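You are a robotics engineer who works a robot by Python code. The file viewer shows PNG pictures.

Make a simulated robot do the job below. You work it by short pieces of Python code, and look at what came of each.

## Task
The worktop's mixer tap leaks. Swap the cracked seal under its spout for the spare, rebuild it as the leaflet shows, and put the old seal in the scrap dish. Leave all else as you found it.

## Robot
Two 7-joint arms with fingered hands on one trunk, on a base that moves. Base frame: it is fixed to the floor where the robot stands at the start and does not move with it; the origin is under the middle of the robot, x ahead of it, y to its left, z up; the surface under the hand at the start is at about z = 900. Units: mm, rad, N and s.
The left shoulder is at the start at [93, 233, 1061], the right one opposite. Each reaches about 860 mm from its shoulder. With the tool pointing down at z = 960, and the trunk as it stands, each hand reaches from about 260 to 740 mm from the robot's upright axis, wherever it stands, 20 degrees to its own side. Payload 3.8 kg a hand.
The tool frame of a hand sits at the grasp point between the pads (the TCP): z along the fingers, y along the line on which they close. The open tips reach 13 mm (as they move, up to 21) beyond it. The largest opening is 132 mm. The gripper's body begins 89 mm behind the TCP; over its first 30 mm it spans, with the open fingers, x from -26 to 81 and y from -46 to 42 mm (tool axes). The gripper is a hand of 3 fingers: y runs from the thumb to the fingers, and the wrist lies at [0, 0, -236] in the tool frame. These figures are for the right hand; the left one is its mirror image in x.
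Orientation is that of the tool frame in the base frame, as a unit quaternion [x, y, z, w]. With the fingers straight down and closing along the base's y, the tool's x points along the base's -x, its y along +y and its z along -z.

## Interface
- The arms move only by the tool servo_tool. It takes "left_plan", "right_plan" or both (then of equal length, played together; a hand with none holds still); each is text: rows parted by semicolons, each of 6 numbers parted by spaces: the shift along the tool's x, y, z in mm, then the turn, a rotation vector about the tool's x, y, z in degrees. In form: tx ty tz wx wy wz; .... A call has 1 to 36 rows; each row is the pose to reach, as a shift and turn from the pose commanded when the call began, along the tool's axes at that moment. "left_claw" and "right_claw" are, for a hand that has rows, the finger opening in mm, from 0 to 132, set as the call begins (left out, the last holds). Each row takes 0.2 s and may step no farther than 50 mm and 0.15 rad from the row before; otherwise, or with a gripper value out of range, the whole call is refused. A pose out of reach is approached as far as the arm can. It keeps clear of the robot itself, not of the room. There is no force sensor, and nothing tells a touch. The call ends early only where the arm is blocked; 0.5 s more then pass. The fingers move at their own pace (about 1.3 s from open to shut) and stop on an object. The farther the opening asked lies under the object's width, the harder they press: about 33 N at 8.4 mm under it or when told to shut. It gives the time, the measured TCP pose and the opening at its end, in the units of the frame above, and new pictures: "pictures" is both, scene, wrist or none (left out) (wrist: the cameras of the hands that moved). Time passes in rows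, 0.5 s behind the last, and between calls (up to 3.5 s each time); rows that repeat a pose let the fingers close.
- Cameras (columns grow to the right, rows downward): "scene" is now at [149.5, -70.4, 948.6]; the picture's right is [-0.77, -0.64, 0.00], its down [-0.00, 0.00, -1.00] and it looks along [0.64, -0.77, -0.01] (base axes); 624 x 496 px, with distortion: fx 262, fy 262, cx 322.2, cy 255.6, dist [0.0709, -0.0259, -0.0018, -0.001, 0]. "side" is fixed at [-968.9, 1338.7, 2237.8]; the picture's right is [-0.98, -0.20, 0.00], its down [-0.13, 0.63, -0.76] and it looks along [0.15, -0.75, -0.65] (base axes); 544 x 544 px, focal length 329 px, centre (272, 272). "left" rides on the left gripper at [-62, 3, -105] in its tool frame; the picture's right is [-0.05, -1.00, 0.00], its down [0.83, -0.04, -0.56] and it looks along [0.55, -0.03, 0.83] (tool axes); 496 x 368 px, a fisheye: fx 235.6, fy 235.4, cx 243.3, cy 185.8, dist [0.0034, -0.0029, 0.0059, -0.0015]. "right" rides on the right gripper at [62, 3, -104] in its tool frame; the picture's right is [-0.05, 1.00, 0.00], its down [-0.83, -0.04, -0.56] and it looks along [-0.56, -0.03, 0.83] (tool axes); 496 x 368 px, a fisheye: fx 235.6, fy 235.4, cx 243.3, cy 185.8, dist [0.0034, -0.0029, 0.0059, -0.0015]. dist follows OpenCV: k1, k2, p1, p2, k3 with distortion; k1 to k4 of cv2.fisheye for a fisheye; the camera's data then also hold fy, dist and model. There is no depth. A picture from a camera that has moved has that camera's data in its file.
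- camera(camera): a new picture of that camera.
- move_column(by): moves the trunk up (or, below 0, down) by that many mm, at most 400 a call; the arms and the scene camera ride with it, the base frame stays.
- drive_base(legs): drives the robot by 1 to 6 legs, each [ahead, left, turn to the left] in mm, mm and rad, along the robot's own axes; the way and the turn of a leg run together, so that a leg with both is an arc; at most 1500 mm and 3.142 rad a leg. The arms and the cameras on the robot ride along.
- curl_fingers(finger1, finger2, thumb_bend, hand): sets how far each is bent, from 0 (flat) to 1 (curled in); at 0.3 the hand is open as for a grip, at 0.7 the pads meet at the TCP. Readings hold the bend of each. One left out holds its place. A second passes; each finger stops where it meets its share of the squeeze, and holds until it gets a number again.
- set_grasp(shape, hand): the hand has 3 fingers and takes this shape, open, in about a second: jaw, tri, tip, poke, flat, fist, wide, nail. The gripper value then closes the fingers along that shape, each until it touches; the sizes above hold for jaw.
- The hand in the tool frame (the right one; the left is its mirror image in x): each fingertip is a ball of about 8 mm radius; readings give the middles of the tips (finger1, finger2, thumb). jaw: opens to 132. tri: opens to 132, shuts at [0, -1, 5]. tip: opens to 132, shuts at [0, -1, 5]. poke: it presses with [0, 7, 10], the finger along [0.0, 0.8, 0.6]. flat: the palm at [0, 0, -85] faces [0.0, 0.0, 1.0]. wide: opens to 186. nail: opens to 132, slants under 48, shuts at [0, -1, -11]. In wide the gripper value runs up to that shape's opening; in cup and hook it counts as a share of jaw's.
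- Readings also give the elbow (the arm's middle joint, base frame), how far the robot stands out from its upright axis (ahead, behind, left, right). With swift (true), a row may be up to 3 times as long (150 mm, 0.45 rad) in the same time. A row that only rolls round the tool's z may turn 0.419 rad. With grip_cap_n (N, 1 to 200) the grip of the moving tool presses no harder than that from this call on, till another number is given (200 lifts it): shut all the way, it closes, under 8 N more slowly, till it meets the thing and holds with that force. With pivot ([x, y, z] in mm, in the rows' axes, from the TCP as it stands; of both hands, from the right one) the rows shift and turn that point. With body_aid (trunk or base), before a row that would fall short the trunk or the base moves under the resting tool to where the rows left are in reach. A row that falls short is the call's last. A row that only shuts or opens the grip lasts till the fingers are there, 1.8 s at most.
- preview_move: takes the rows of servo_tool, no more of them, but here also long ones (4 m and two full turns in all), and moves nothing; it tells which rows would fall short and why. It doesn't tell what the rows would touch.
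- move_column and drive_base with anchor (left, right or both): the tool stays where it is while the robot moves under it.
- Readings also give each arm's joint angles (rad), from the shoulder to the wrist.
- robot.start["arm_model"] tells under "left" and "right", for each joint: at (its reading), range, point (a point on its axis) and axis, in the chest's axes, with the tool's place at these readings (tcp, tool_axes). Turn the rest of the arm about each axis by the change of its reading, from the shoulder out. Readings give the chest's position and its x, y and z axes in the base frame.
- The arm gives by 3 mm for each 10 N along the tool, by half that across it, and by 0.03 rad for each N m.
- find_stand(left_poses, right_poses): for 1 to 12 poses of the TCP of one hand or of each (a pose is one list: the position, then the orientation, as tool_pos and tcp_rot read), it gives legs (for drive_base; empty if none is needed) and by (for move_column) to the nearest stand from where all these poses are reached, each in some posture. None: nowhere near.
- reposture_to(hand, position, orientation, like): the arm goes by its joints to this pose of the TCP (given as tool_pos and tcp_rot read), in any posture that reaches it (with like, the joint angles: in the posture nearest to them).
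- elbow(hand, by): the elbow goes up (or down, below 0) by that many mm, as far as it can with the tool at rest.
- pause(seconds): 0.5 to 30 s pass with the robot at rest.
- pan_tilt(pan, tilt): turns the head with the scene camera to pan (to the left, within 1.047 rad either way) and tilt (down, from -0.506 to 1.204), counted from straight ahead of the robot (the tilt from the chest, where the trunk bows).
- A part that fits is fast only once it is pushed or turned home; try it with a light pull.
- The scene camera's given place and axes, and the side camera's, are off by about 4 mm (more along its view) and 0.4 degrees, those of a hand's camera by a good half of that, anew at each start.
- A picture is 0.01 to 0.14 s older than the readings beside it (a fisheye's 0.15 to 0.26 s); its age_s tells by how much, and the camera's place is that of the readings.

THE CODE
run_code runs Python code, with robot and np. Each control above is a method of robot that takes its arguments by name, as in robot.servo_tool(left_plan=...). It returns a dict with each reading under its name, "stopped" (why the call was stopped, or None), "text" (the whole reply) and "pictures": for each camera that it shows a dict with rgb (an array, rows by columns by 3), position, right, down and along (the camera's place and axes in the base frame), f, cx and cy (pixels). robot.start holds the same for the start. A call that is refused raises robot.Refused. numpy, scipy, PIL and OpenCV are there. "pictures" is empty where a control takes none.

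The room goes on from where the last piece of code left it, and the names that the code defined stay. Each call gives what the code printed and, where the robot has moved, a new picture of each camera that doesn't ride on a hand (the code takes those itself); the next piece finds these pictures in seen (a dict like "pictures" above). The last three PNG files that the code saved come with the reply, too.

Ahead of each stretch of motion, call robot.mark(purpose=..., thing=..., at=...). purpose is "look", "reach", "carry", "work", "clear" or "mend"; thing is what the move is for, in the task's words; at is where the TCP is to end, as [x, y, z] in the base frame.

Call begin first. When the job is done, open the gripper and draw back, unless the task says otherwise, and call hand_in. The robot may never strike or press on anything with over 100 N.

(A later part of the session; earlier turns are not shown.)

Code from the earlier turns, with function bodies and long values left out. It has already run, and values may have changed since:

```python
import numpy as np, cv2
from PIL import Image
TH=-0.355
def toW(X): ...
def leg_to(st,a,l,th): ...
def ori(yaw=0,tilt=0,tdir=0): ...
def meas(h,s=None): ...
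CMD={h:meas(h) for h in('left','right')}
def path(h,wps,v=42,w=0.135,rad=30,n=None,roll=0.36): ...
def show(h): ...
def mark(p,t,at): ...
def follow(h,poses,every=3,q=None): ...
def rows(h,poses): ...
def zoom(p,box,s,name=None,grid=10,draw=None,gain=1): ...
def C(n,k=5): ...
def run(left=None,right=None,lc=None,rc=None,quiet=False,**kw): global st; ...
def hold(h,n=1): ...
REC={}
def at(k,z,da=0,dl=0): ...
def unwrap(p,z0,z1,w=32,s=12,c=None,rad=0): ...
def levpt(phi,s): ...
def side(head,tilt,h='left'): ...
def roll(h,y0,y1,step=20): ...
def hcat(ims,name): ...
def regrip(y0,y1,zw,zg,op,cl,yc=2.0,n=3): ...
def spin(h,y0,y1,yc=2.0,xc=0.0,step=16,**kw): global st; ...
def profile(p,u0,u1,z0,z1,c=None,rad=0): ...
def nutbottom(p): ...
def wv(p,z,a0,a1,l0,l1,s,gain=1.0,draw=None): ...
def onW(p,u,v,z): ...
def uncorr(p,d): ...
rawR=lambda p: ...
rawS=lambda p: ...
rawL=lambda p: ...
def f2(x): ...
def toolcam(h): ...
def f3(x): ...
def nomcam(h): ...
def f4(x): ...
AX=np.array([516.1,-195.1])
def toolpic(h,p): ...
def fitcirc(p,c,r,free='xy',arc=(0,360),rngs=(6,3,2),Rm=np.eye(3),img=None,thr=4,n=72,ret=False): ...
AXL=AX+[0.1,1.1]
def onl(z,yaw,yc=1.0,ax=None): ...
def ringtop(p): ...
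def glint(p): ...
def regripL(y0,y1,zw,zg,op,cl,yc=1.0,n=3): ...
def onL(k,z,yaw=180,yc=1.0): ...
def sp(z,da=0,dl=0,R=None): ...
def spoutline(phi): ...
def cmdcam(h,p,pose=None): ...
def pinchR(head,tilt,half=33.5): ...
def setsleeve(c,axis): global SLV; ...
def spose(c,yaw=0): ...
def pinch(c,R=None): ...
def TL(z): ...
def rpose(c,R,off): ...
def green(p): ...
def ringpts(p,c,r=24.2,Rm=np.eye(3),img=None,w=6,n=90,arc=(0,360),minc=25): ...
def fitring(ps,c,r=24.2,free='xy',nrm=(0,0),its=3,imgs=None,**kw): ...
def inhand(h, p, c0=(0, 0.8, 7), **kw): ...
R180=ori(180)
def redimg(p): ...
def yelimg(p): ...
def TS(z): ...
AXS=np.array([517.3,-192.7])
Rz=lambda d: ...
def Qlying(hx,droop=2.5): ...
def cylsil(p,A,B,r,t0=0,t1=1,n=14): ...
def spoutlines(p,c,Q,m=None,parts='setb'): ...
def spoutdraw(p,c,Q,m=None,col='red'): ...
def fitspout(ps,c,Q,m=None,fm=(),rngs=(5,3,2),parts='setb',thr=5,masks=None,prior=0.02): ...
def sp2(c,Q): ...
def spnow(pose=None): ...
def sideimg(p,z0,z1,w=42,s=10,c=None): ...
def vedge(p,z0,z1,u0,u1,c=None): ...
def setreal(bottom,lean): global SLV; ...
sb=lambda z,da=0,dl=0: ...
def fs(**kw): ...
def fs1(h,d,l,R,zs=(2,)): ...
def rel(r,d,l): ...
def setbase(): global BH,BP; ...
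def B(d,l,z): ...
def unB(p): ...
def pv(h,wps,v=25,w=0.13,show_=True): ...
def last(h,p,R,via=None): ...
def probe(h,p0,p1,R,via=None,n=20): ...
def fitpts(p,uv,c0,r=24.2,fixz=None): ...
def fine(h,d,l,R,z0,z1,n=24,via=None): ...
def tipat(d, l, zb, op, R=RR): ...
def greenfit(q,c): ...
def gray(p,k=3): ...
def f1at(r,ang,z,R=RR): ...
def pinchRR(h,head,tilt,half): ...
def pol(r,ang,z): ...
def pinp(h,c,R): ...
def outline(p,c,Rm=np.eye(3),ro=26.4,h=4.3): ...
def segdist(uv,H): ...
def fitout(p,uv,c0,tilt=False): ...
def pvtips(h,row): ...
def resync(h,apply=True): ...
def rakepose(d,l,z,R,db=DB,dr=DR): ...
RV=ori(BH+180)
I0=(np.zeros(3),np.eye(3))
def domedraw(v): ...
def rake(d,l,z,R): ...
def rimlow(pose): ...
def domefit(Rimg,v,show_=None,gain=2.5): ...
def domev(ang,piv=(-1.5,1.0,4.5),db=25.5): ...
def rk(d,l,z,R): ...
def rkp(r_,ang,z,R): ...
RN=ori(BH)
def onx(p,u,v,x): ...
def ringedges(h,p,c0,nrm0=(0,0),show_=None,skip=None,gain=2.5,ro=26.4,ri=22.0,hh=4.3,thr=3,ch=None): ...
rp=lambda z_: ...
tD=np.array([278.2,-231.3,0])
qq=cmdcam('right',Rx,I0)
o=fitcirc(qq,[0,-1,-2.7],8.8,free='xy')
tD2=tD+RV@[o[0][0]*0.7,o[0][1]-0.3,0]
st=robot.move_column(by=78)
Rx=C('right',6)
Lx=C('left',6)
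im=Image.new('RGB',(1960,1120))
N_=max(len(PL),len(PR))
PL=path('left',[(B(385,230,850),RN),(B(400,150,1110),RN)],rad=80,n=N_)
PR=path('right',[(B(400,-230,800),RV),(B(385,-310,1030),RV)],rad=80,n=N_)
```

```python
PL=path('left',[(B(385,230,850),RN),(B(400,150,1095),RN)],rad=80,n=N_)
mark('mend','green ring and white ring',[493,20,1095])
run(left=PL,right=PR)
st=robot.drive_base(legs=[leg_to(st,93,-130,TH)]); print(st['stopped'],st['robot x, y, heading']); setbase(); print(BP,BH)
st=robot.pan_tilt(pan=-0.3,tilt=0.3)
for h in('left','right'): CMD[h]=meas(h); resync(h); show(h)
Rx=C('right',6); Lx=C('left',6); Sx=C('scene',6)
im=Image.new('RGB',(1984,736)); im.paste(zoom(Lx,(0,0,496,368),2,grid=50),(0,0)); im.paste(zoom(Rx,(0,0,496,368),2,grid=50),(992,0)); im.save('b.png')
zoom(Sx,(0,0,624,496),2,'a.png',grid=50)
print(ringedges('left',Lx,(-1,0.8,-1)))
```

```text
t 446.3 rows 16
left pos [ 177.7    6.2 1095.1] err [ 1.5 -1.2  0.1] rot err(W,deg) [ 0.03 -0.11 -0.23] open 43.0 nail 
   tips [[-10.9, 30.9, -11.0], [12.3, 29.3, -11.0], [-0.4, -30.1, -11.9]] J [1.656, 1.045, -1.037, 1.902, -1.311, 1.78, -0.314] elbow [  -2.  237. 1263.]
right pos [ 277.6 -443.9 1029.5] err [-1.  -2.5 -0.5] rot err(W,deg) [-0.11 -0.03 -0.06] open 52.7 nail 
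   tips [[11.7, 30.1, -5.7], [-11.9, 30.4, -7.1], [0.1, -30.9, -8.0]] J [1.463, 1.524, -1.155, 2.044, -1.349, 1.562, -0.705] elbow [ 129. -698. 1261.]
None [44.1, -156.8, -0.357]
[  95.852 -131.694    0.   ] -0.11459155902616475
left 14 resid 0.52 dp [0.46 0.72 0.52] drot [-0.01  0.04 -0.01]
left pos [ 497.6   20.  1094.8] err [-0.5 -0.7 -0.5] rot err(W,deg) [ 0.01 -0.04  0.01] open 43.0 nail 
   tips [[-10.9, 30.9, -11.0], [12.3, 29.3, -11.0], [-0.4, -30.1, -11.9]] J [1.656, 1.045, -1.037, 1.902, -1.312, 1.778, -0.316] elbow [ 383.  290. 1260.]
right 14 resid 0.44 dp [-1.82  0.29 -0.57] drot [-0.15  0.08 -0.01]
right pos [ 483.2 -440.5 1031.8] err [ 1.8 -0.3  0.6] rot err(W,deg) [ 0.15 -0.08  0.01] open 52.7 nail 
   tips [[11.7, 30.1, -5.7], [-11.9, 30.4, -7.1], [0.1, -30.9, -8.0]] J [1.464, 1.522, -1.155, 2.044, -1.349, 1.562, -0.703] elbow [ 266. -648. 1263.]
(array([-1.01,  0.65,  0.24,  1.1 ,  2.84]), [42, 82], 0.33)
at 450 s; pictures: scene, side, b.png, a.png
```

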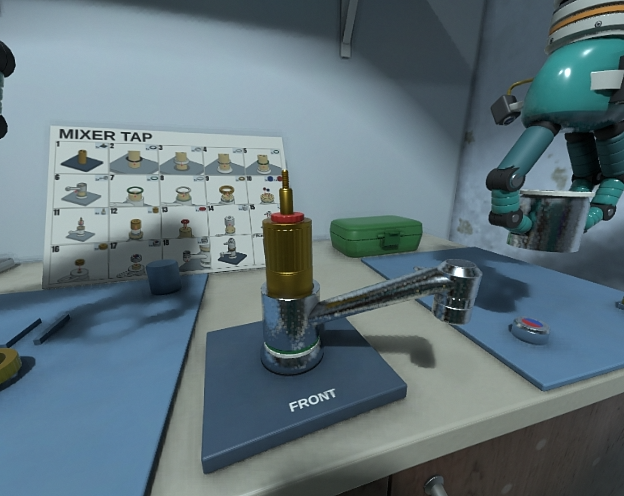

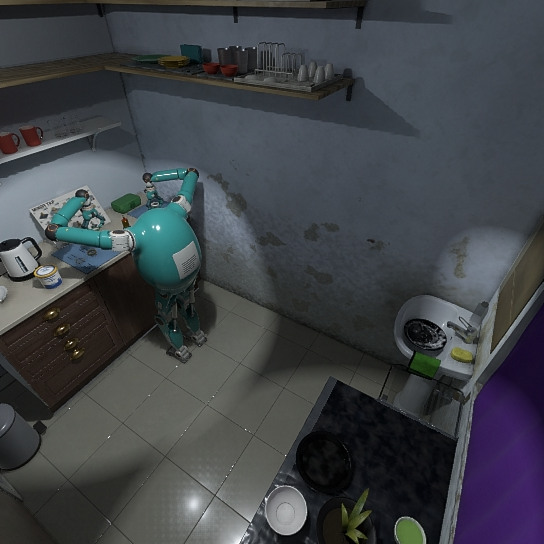

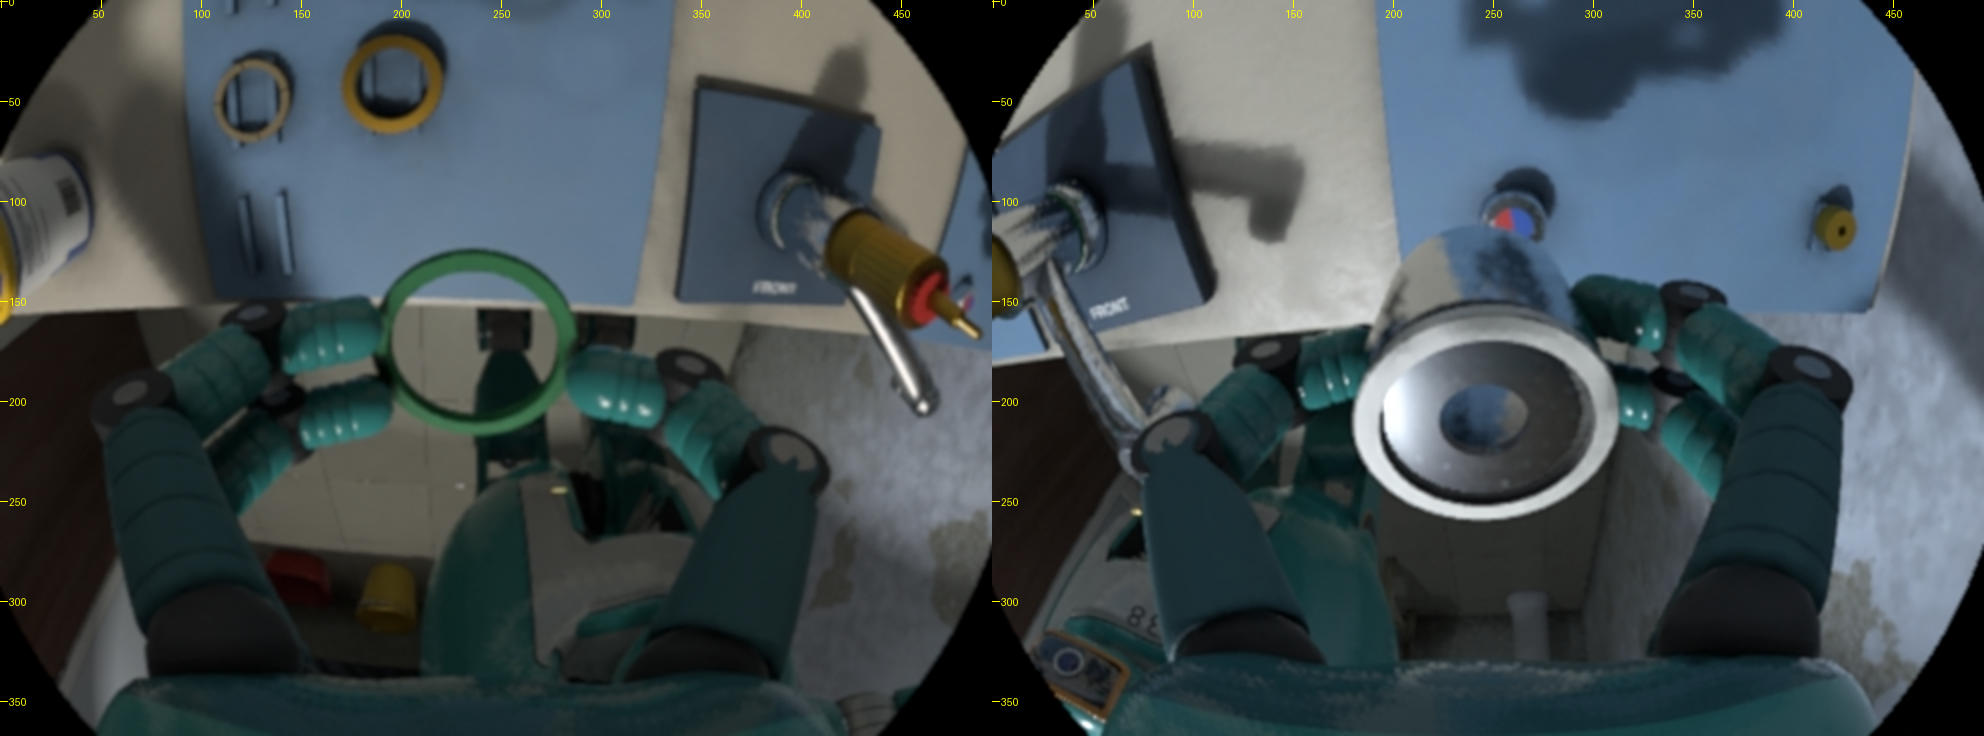

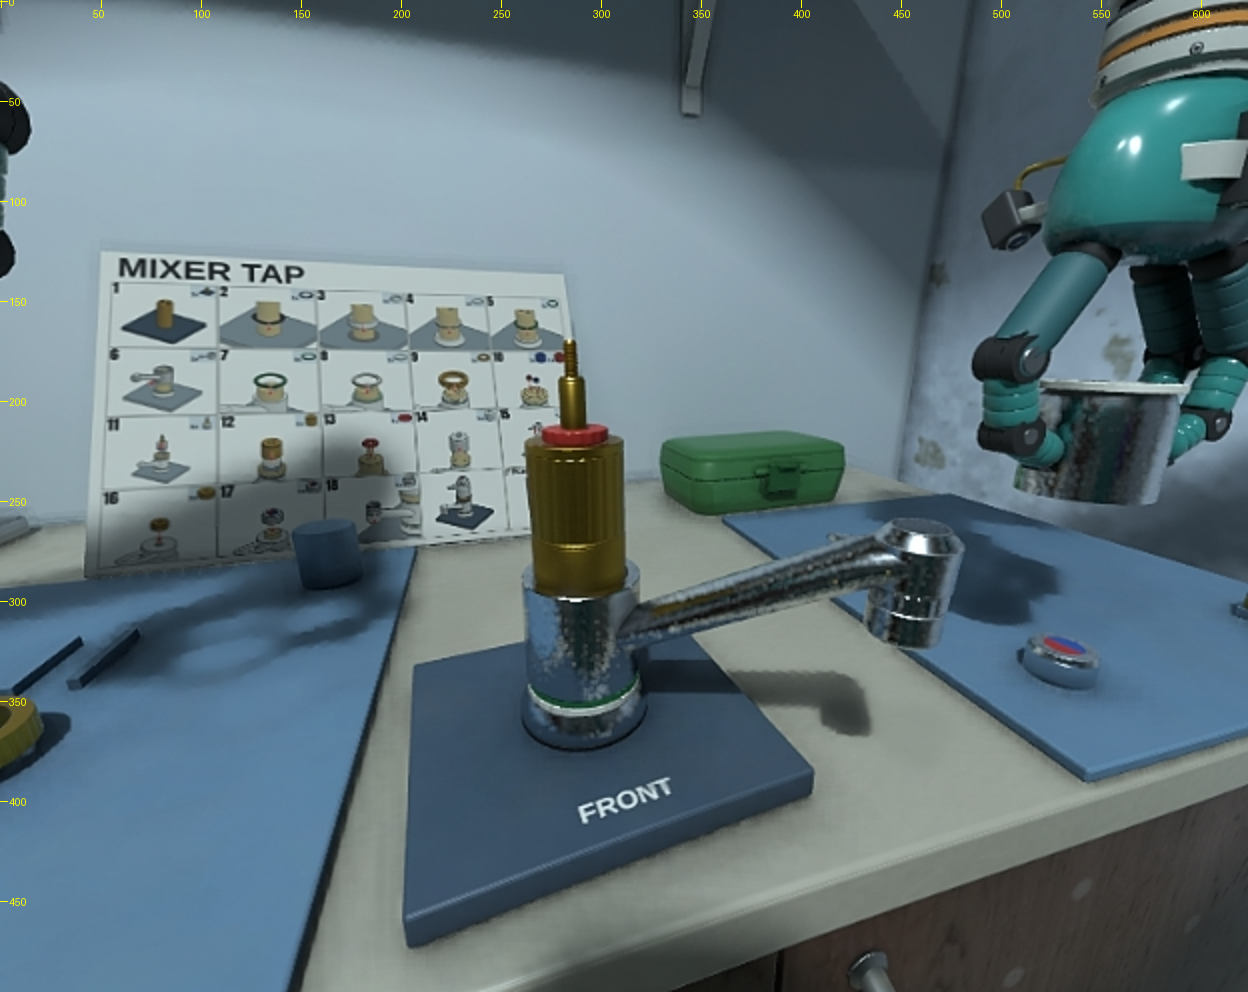

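```python
R0L=ori(0); RD180=ori(180); offG=np.array([-1.0,0.65,-2.5])
Lq=cmdcam('left',Lx)
print('stem from scene',[onW(Sx,286,216,1054).round(1)])
for yw in (0,-20,-40,20):
    R_=ori(yw); r,PP=pv('left',[rpose([505,-100,1104],R_,offG),rpose(TS(1104),R_,offG),rpose(TS(1011),R_,offG)],v=25); print(yw,r['text'].split('\n')[0])
    follow('left',PP,every=5)
```

```text
stem from scene [array([ 505. , -192.9, 1054. ])]
0 every row is in reach
0 [ 1.67  1.02 -1.04  1.89 -1.31  1.78 -0.3 ] 0.0 [ 388.  279. 1263.]
5 [ 1.8   0.69 -1.1   1.68 -1.34  1.77 -0.16] 0.0 [ 430.  176. 1273.]
10 [ 1.83  0.43 -1.18  1.44 -1.42  1.7  -0.16] 0.0 [ 440.   93. 1259.]
13 [ 1.74  0.42 -1.24  1.48 -1.5   1.62 -0.14] 0.0 [ 444.   96. 1228.]
-20 every row is in reach
0 [ 1.67  1.02 -1.04  1.89 -1.31  1.78 -0.33] 0.0 [ 388.  279. 1263.]
5 [ 1.78  0.68 -1.08  1.68 -1.36  1.79 -0.51] 0.0 [ 431.  176. 1268.]
10 [ 1.82  0.43 -1.16  1.44 -1.44  1.72 -0.51] 0.0 [ 441.   93. 1254.]
13 [ 1.73  0.41 -1.22  1.49 -1.51  1.64 -0.49] 0.0 [ 445.   97. 1223.]
-40 every row is in reach
0 [ 1.66  1.02 -1.04  1.89 -1.31  1.78 -0.36] 0.0 [ 388.  279. 1263.]
5 [ 1.76  0.7  -1.05  1.7  -1.37  1.8  -0.85] 0.0 [ 431.  181. 1263.]
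10 [ 1.81  0.42 -1.13  1.44 -1.45  1.74 -0.85] 0.0 [ 442.   92. 1252.]
13 [ 1.71  0.41 -1.2   1.49 -1.53  1.65 -0.84] 0.0 [ 445.   97. 1219.]
20 every row is in reach
0 [ 1.67  1.02 -1.04  1.89 -1.31  1.78 -0.26] 0.0 [ 388.  279. 1264.]
5 [ 1.81  0.7  -1.13  1.68 -1.33  1.75  0.18] 0.0 [ 429.  177. 1278.]
10 [ 1.84  0.44 -1.2   1.44 -1.4   1.68  0.18] 0.0 [ 440.   93. 1264.]
13 [ 1.76  0.42 -1.26  1.48 -1.48  1.6   0.2 ] 0.0 [ 444.   96. 1233.]
at 450 s; pictures: scene, side
```

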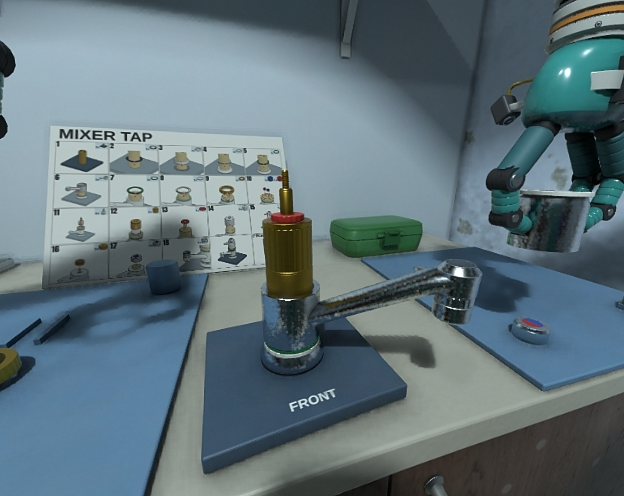

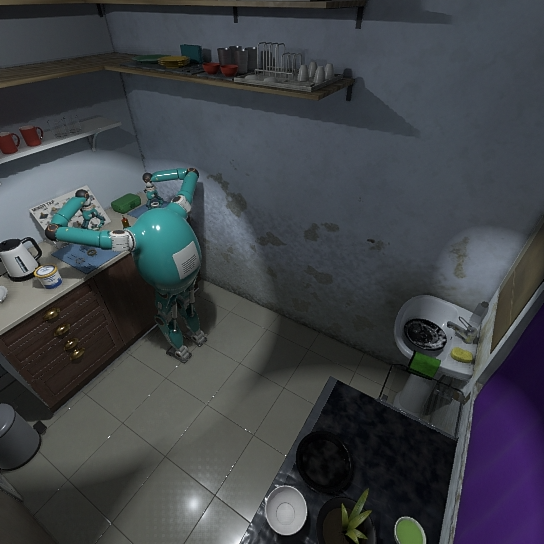

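```python
PL=path('left',[rpose([510,-110,1106],R0L,offG),rpose(TS(1108),R0L,offG),rpose(TS(1063),R0L,offG)],v=30,rad=14)+[rpose(TS(1061.5),R0L,offG),rpose(TS(1061),R0L,offG)]
pDd=np.array([565,-574.3,924.0])
PR=path('right',[(np.array([556,-560,1000.]),RD180),(pDd+[0,0,8],RD180)],rad=40,n=len(PL)-2)+[(pDd+[0,0,2.5],RD180),(pDd,RD180)]
r=robot.preview_move(left_plan=rows('left',PL),right_plan=rows('right',PR)); assert r['text'].startswith('every row')
for p_,_ in PL: print(p_.round(),end=' ')
mark('carry','green ring',PL[-1][0])
run(left=PL,right=PR)
Rx=C('right',6); Lx=C('left',8); Sx=C('scene',8)
im=Image.new('RGB',(1984,1000)); im.paste(zoom(Lx,(175,100,299,225),8),(0,0)); im.paste(zoom(Sx,(225,150,349,275),8),(992,0)); im.save('a.png')
print(R180, REC['rnut_down']['cmd'])
```

```text
[ 499.    7. 1096.] [ 502.  -21. 1098.] [ 504.  -49. 1100.] [ 506.  -78. 1101.] [ 509. -106. 1103.] [ 511. -134. 1104.] [ 514. -163. 1105.] [ 516. -190. 1102.] [ 516. -193. 1074.] [ 516. -193. 1060.] [ 516. -193. 1059.] [ 516. -193. 1058.] t 453.0 rows 12
left pos [ 516.1 -192.9 1059. ] err [-0.2  0.4  0.5] rot err(W,deg) [ 0.    0.   -0.28] open 43.0 nail 
   tips [[-10.9, 30.9, -11.0], [12.3, 29.3, -11.0], [-0.4, -30.1, -11.9]] J [1.848, 0.442, -1.223, 1.452, -1.398, 1.66, -0.168] elbow [ 438.   91. 1264.]
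right pos [ 565.  -573.7  925.2] err [0.  0.6 1.2] rot err(W,deg) [ 0.    0.   -0.05] open 52.7 nail 
   tips [[11.7, 30.1, -5.7], [-11.9, 30.4, -7.1], [0.1, -30.9, -8.0]] J [1.234, 1.435, -1.222, 1.517, -1.477, 1.384, -1.213] elbow [ 281. -650. 1212.]
[[ 1. -0.  0.]
 [-0. -1.  0.]
 [ 0.  0. -1.]] (array([567.5,  76.1, 923.8]), array([[ 1., -0.,  0.],
       [-0., -1., -0.],
       [ 0.,  0., -1.]]))
at 453 s; pictures: scene, side, a.png
```

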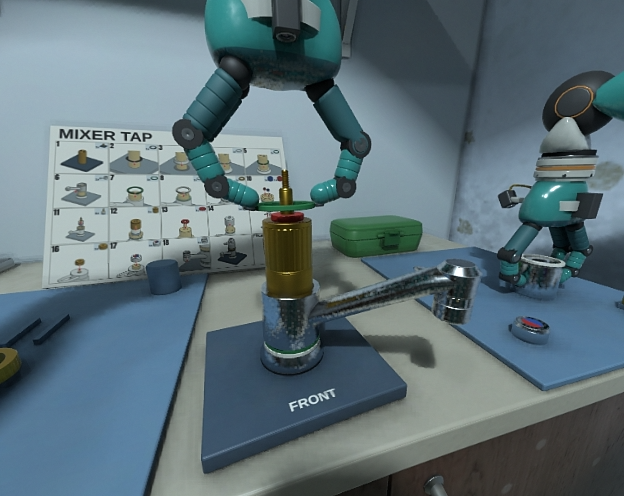

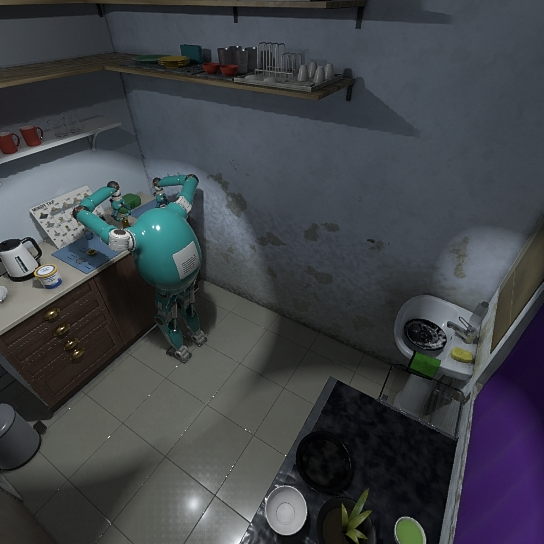

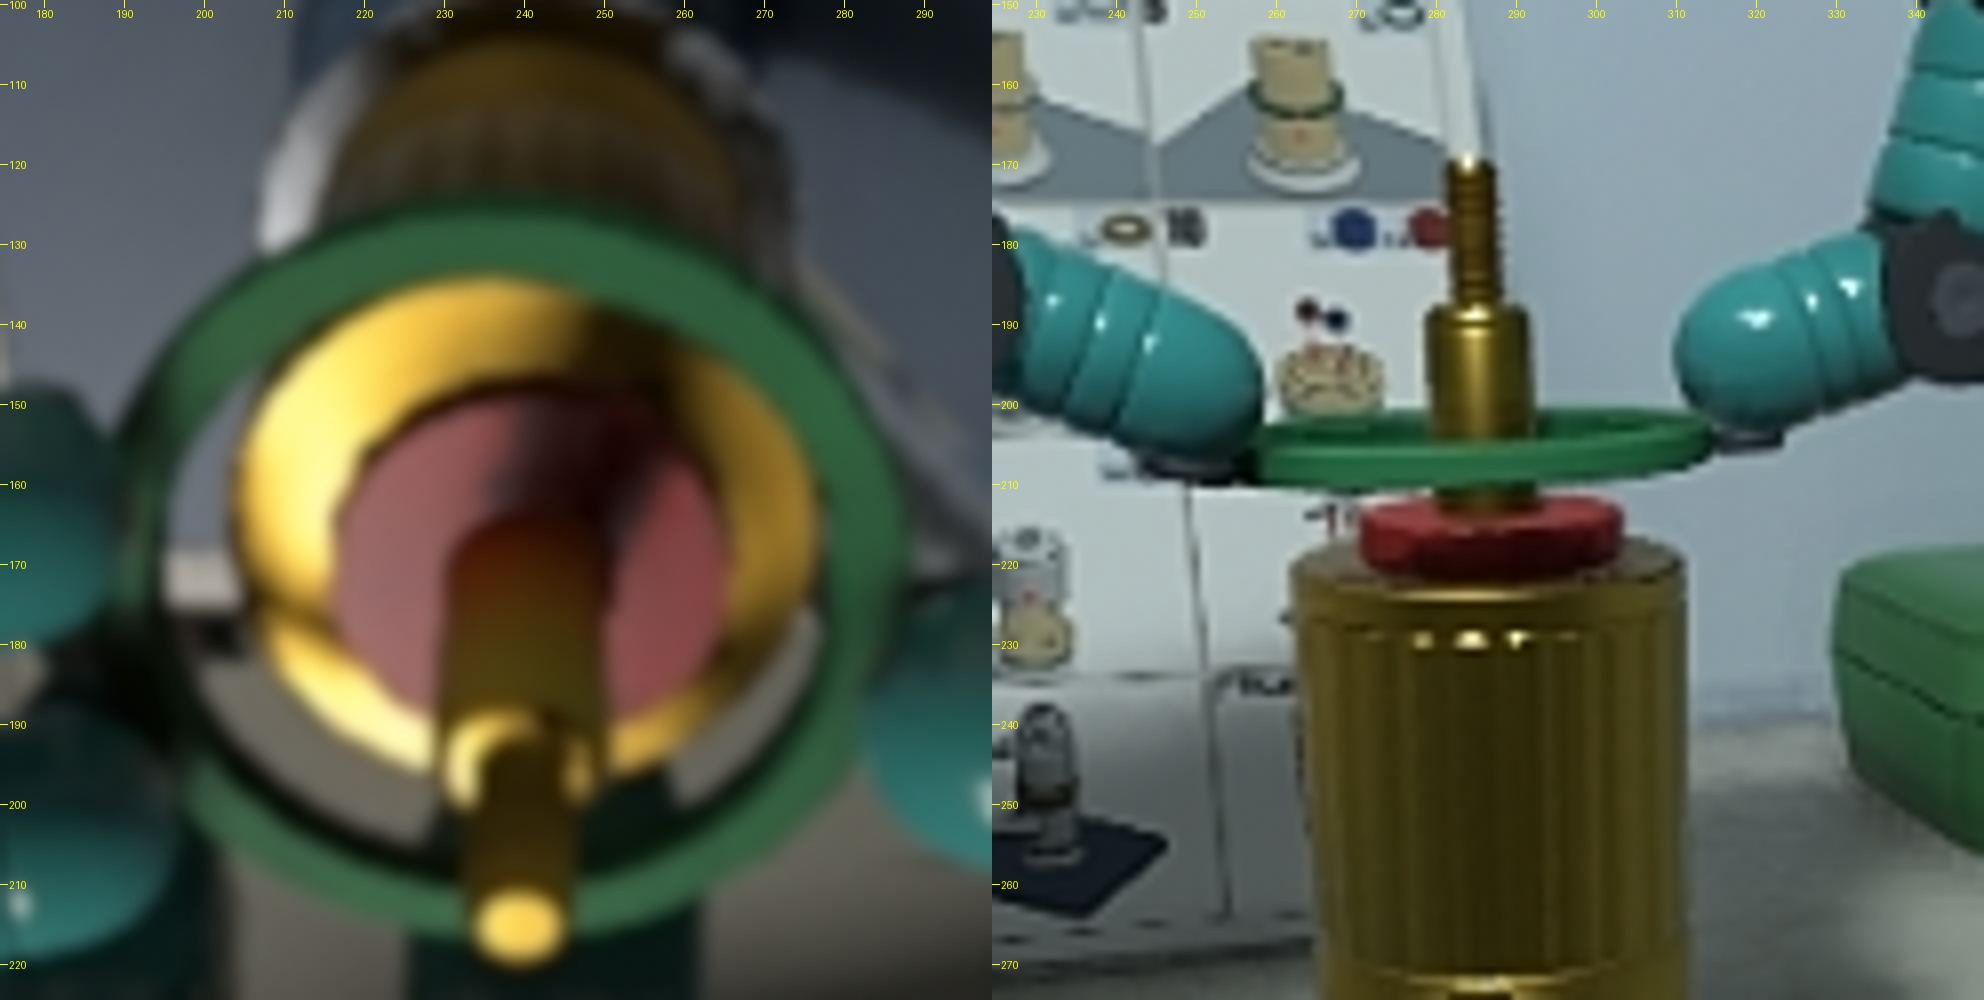

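```python
q=cmdcam('left',Lx)
print('ring',ringedges('left',Lx,(-1,0.7,-1.5),ch=np.clip(green(Lx),0,255).astype(np.float32),thr=3,show_='b.png'))
print('ring2',inhand('left',Lx,c0=(-1,0.7,-2),w=6,minc=10))
print('nut',fitcirc(q,TS(1049),20.0,free='xyr'),fitcirc(q,TS(1049),20.0,free='xy'))
print('limiter',fitcirc(q,TS(1054),13.7,free='xyr',img=redimg(q)[...,None]))
print('tip',onW(q,239.5,215.5,1089))
im=unwrap(Sx,TS(0)[:2],(1030,1095)) if 0 else None
```

```text
ring (array([-1.38,  0.61, -2.05, -0.67,  7.42]), [39, 81], 0.62)
ring2 (array([2.06, 0.43, 0.75]), array([-0.07,  0.88]), ([61], 0.22))
nut (array([ 515.64, -194.36, 1049.  ]), np.float64(20.34), 62, 0.32) (array([ 515.34, -194.58, 1049.  ]), 20.0, 63, 0.42)
limiter (array([ 515.89, -194.72, 1054.  ]), np.float64(13.61), 58, 0.31)
tip [ 515.869 -194.458 1089.   ]
at 453 s; pictures: b.png
```

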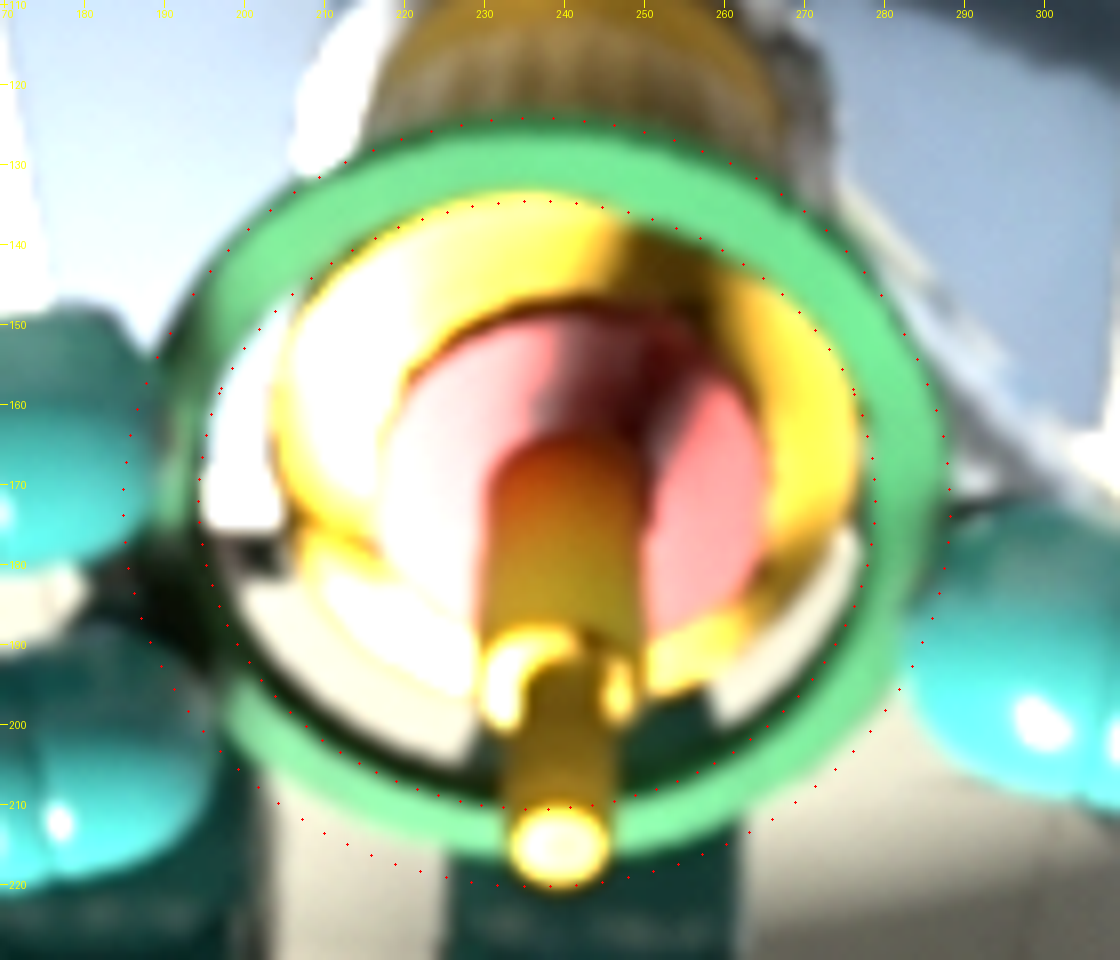

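```python
unwrap(Sx,1040,1092,w=36,s=22,c=[516,-194.5]).save('a.png'); print(toW(Sx['position']))
```

```text
[ 294.583 -159.428 1086.83 ]
at 453 s; pictures: a.png
```

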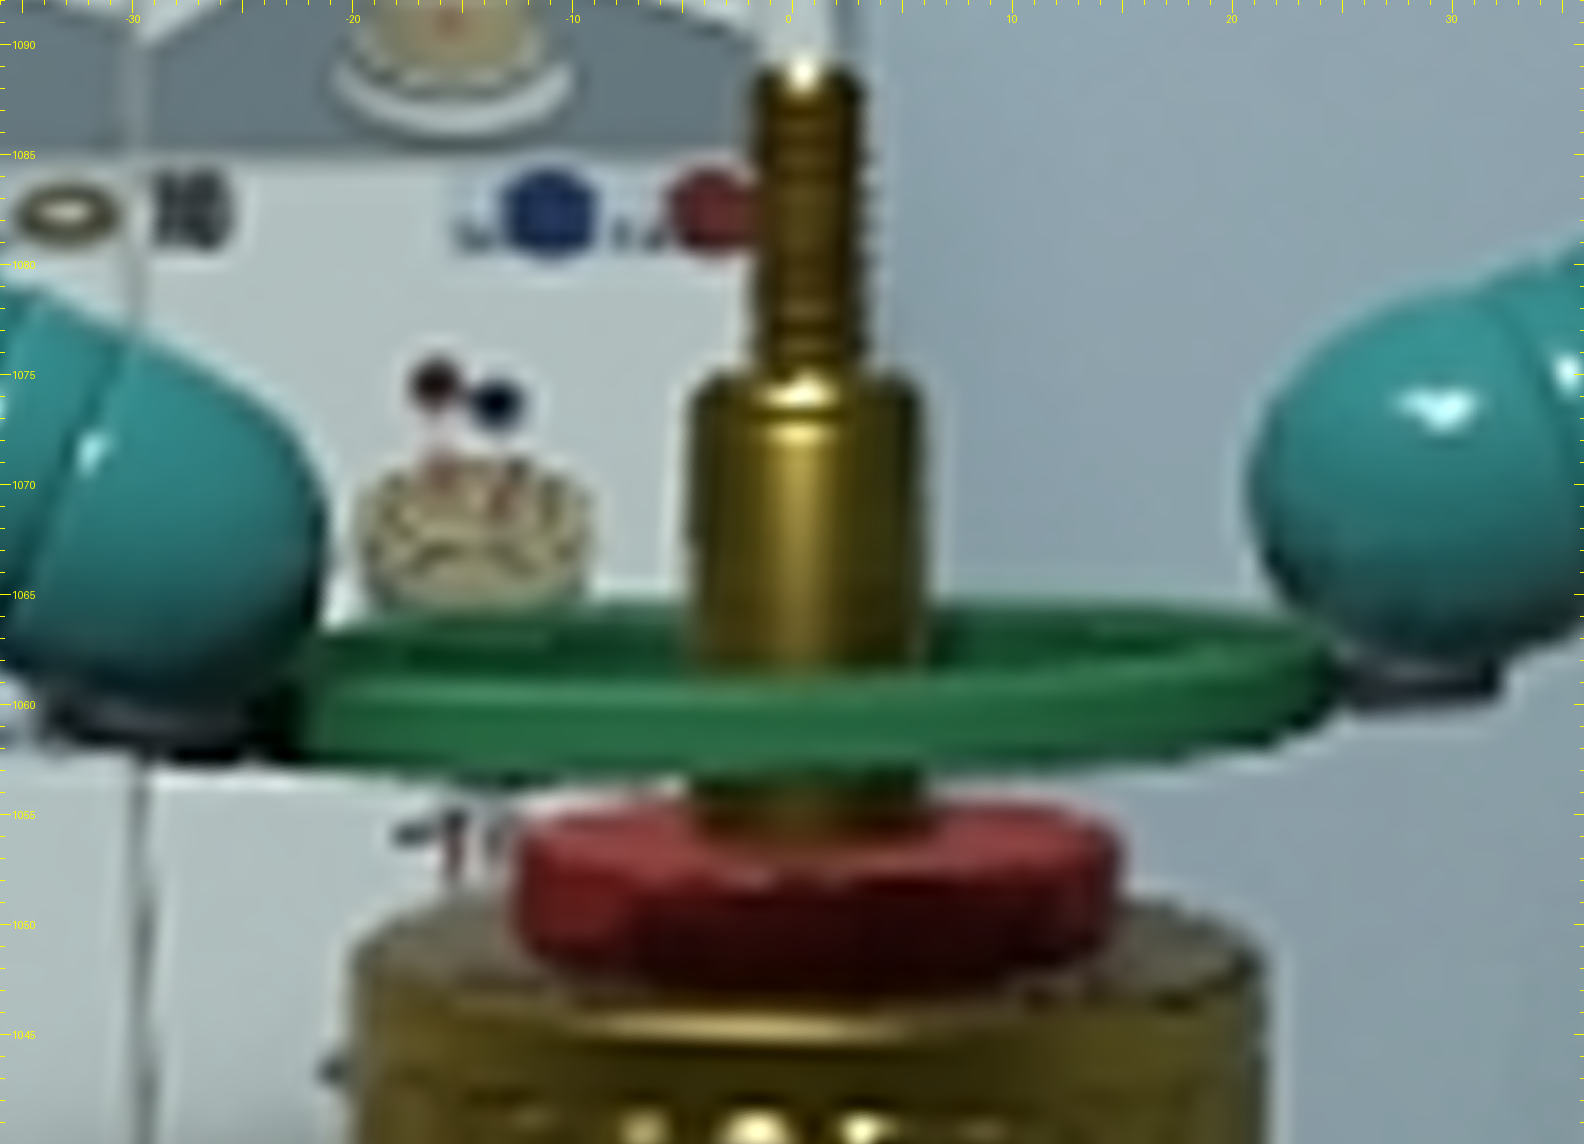

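```python
offG=np.array([-2.2,0.65,-2.3]); AXG=np.array([515.9,-194.5])
gp=lambda z_,ax=None:rpose([*(AXG if ax is None else ax),z_],R0L,offG)
run(left=[gp(z_) for z_ in (1058,1054,1052.3,1052)])
Lx=C('left',8); Sx=C('scene',8); q=cmdcam('left',Lx)
im=Image.new('RGB',(1984,1000)); im.paste(zoom(Lx,(175,110,299,225),8),(0,0)); im.paste(unwrap(Sx,1030,1080,w=31,s=16,c=[516,-194.5]),(992,0)); im.save('a.png')
print('limiter',fitcirc(q,[*AXG,1054],13.6,free='xyr',img=redimg(q)[...,None]),fitcirc(q,[*AXG,1054],13.6,free='xy',img=redimg(q)[...,None]))
```

```text
t 454.1 rows 4
left pos [ 512.9 -194.8 1049.3] err [-0.8  0.4 -0.4] rot err(W,deg) [ 0.    0.   -0.28] open 42.7 nail 
   tips [[-10.9, 30.9, -11.0], [11.5, 29.2, -11.1], [-0.2, -30.0, -11.0]] J [1.834, 0.436, -1.232, 1.468, -1.41, 1.644, -0.152] elbow [ 439.   93. 1259.]
limiter (array([ 517.35, -195.24, 1054.  ]), np.float64(13.67), 65, 0.2) (array([ 517.34, -195.27, 1054.  ]), 13.6, 65, 0.22)
at 454 s; pictures: scene, side, a.png
```

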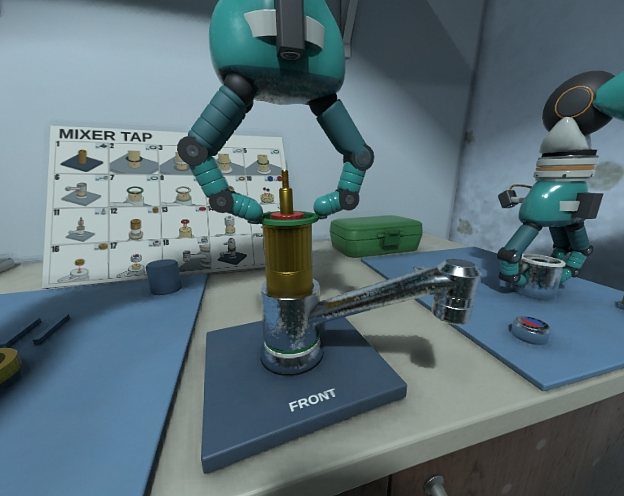

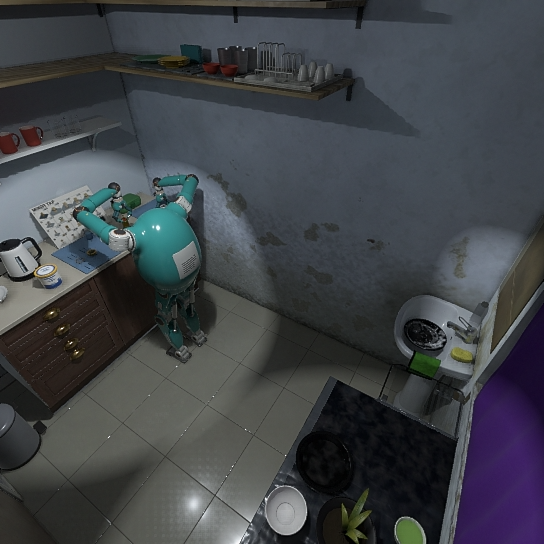

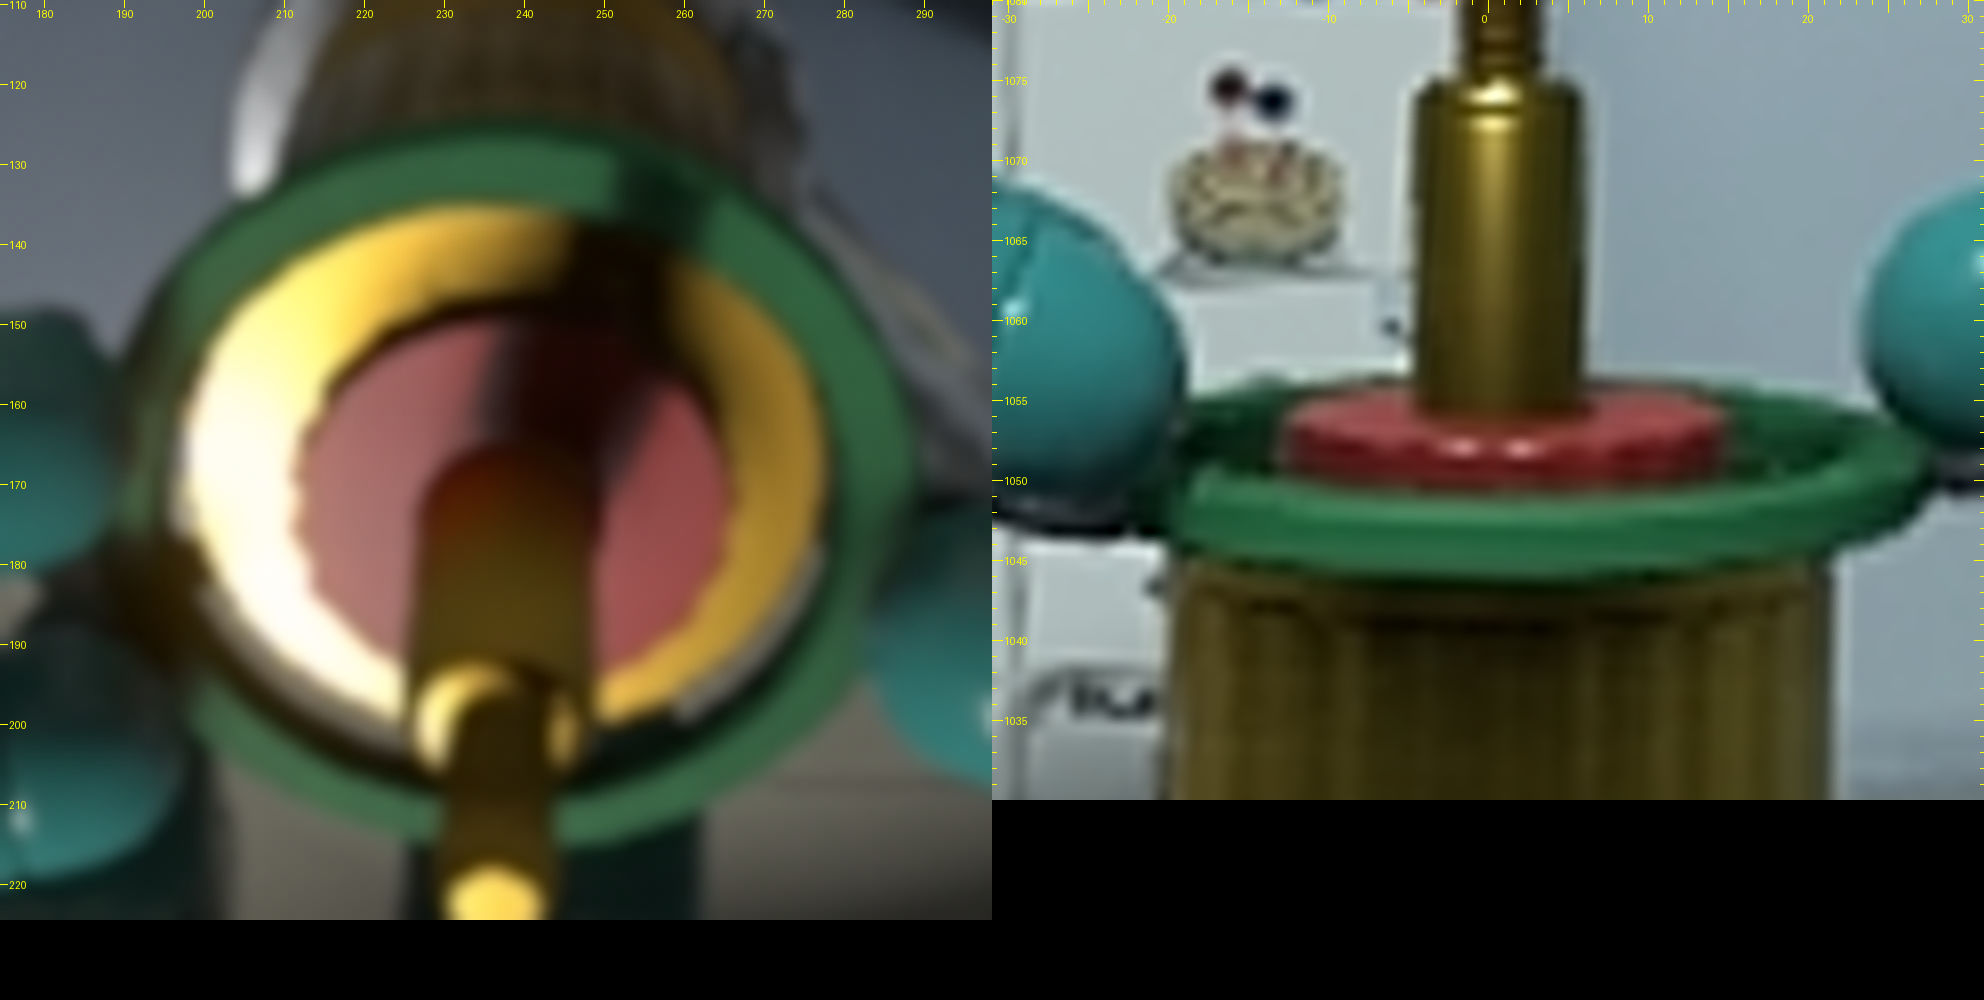

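```python
AXG=AXG+[1.1,-0.15]
mark('carry','green ring',gp(1013)[0])
run(left=[gp(z_) for z_ in (1052,1050.5,1048,1045,1042,1040)])
Lx=C('left',8); Sx=C('scene',8); q=cmdcam('left',Lx)
im=Image.new('RGB',(1984,1000)); im.paste(zoom(Lx,(175,110,299,225),8),(0,0)); im.paste(unwrap(Sx,1020,1075,w=31,s=16,c=[516,-194.5]),(992,0)); im.save('a.png')
print('limiter',fitcirc(q,[*AXG,1054],13.6,free='xyr',img=redimg(q)[...,None]))
```

```text
t 455.6 rows 6
left pos [ 514.3 -196.5 1037.9] err [-0.5 -1.2  0.2] rot err(W,deg) [ 0.    0.   -0.28] open 42.7 nail 
   tips [[-10.9, 30.9, -11.0], [11.5, 29.2, -11.1], [-0.2, -30.0, -11.0]] J [1.819, 0.431, -1.244, 1.47, -1.424, 1.628, -0.154] elbow [ 443.   92. 1254.]
limiter (array([ 518.19, -194.88, 1054.  ]), np.float64(13.42), 53, 0.19)
at 456 s; pictures: scene, side, a.png
```

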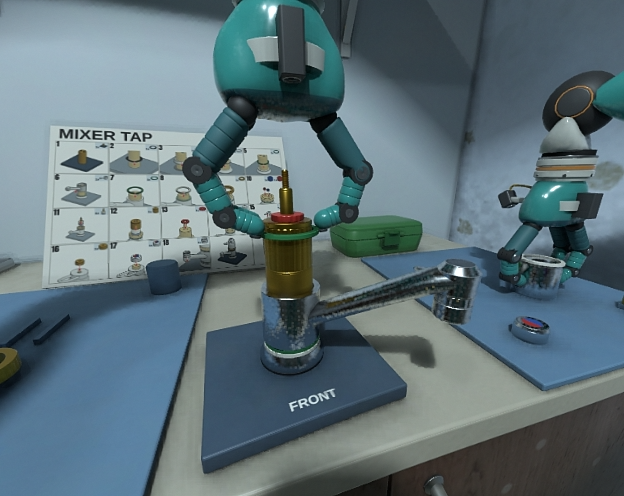

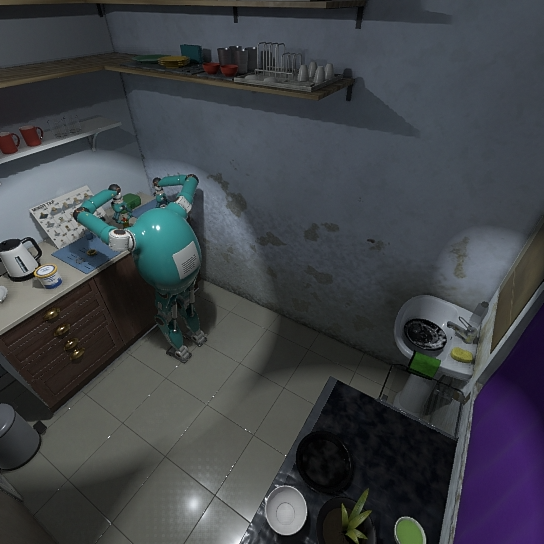

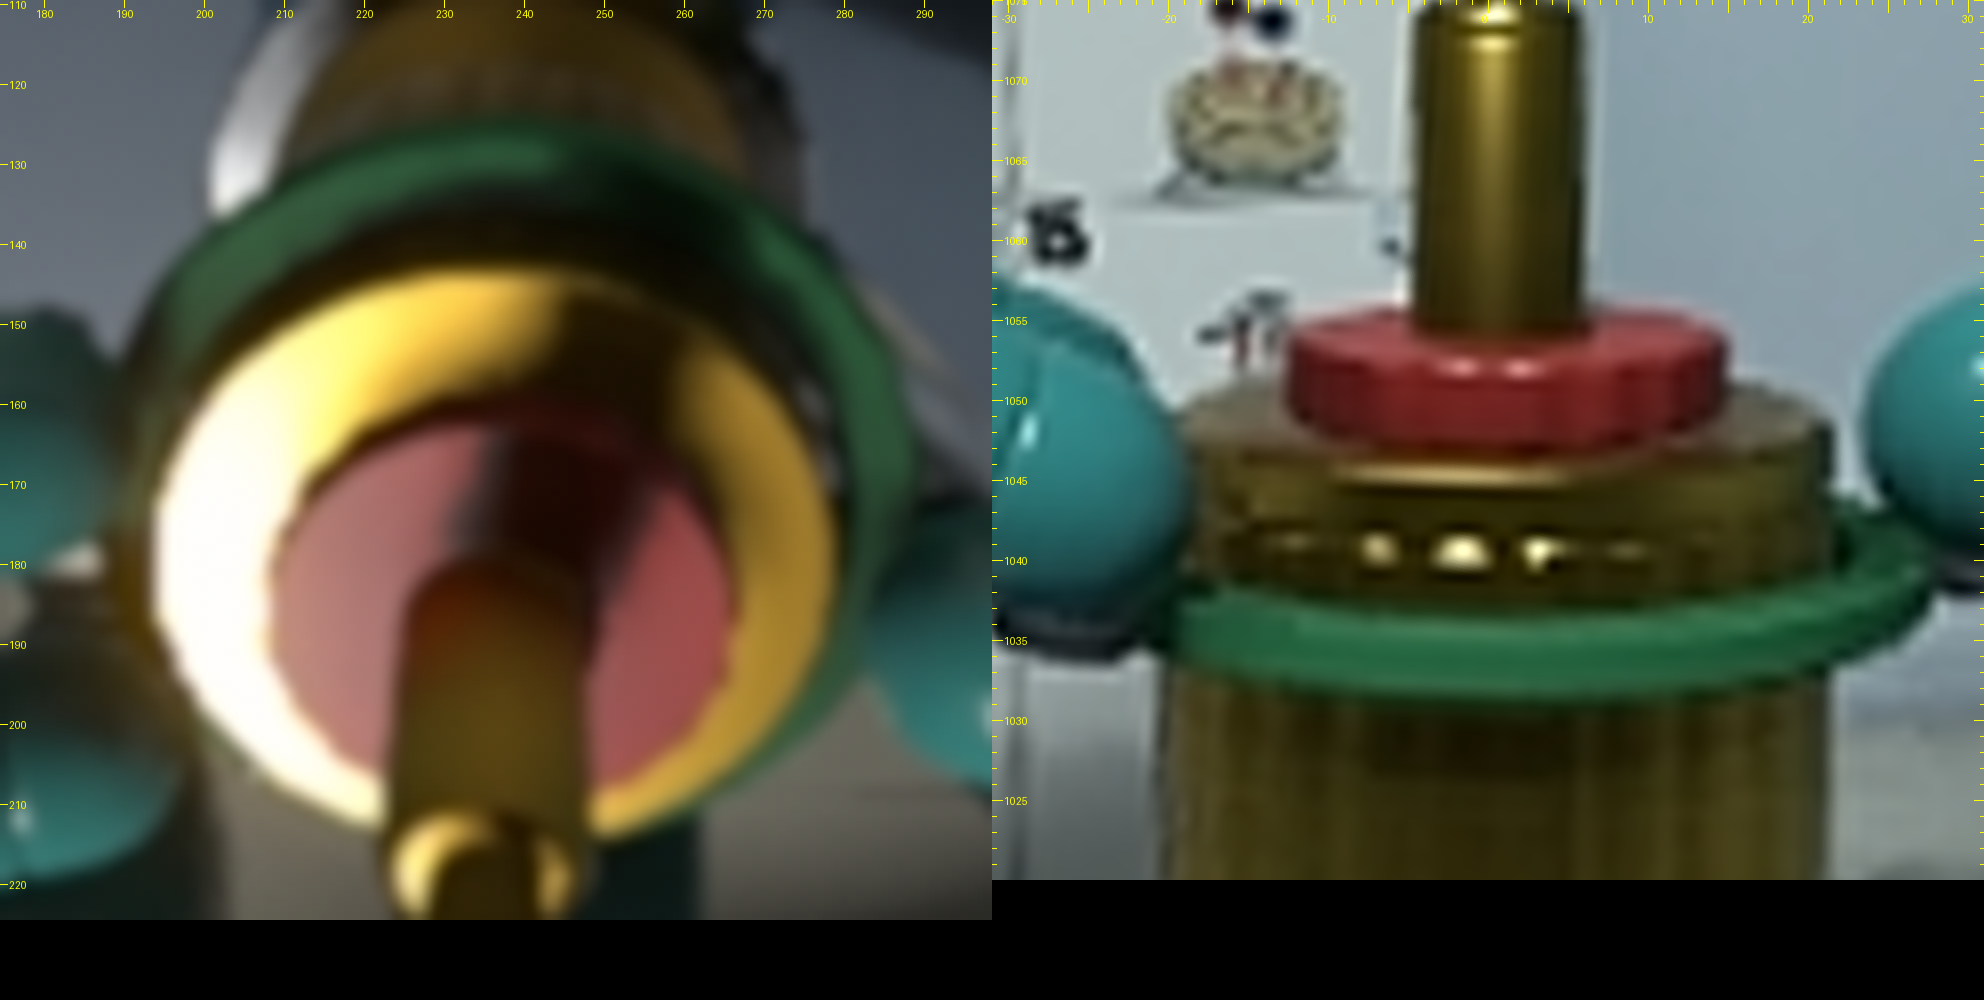

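```python
AXG=AXG+[0.4,0.8]
PL=[gp(z_) for z_ in (1037,1032,1026,1020,1015,1012)]
PR=[(np.array([565,-574.3,z_]),RD180) for z_ in (924,924,930,942,953,956.5)]
run(left=PL,right=PR,rc=62)
Sx=C('scene',8); Rx=C('right',8); q=cmdcam('right',Rx)
im=Image.new('RGB',(1984,1000)); im.paste(zoom(Rx,(175,110,299,225),8),(0,0)); im.paste(unwrap(Sx,975,1035,w=31,s=16,c=[516,-194.5]),(992,0)); im.save('a.png')
qq=cmdcam('right',Rx,I0); print([fitcirc(qq,[0,0,-4.3],r_,free='xyz',thr=2) for r_ in (25.7,20.85)],fitcirc(qq,[0,0,0],8.8,free='xyz'))
```

```text
t 457.2 rows 6
left pos [ 515.  -195.5 1010.1] err [-0.2 -1.   0.4] rot err(W,deg) [-0.11 -0.02  0.19] open 42.7 nail 
   tips [[-11.7, 30.4, -10.9], [11.5, 29.2, -11.1], [-0.2, -30.0, -11.0]] J [1.777, 0.428, -1.272, 1.492, -1.463, 1.59, -0.138] elbow [ 443.   95. 1234.]
right pos [ 565.8 -574.9  955.2] err [ 0.8 -0.6 -1.3] rot err(W,deg) [ 0.    0.   -0.17] open 62.3 nail 
   tips [[11.8, 37.7, -0.6], [-11.8, 38.8, -0.7], [-0.4, -40.2, -2.1]] J [1.276, 1.457, -1.197, 1.527, -1.454, 1.45, -1.213] elbow [ 277. -648. 1224.]
[(array([-1.07,  1.4 , -5.93]), 25.7, 72, 0.39), (array([-1.17,  1.53, -5.84]), 20.85, 72, 0.37)] (array([-0.31,  0.87, -2.97]), 8.8, 66, 0.18)
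at 457 s; pictures: scene, side, a.png
```

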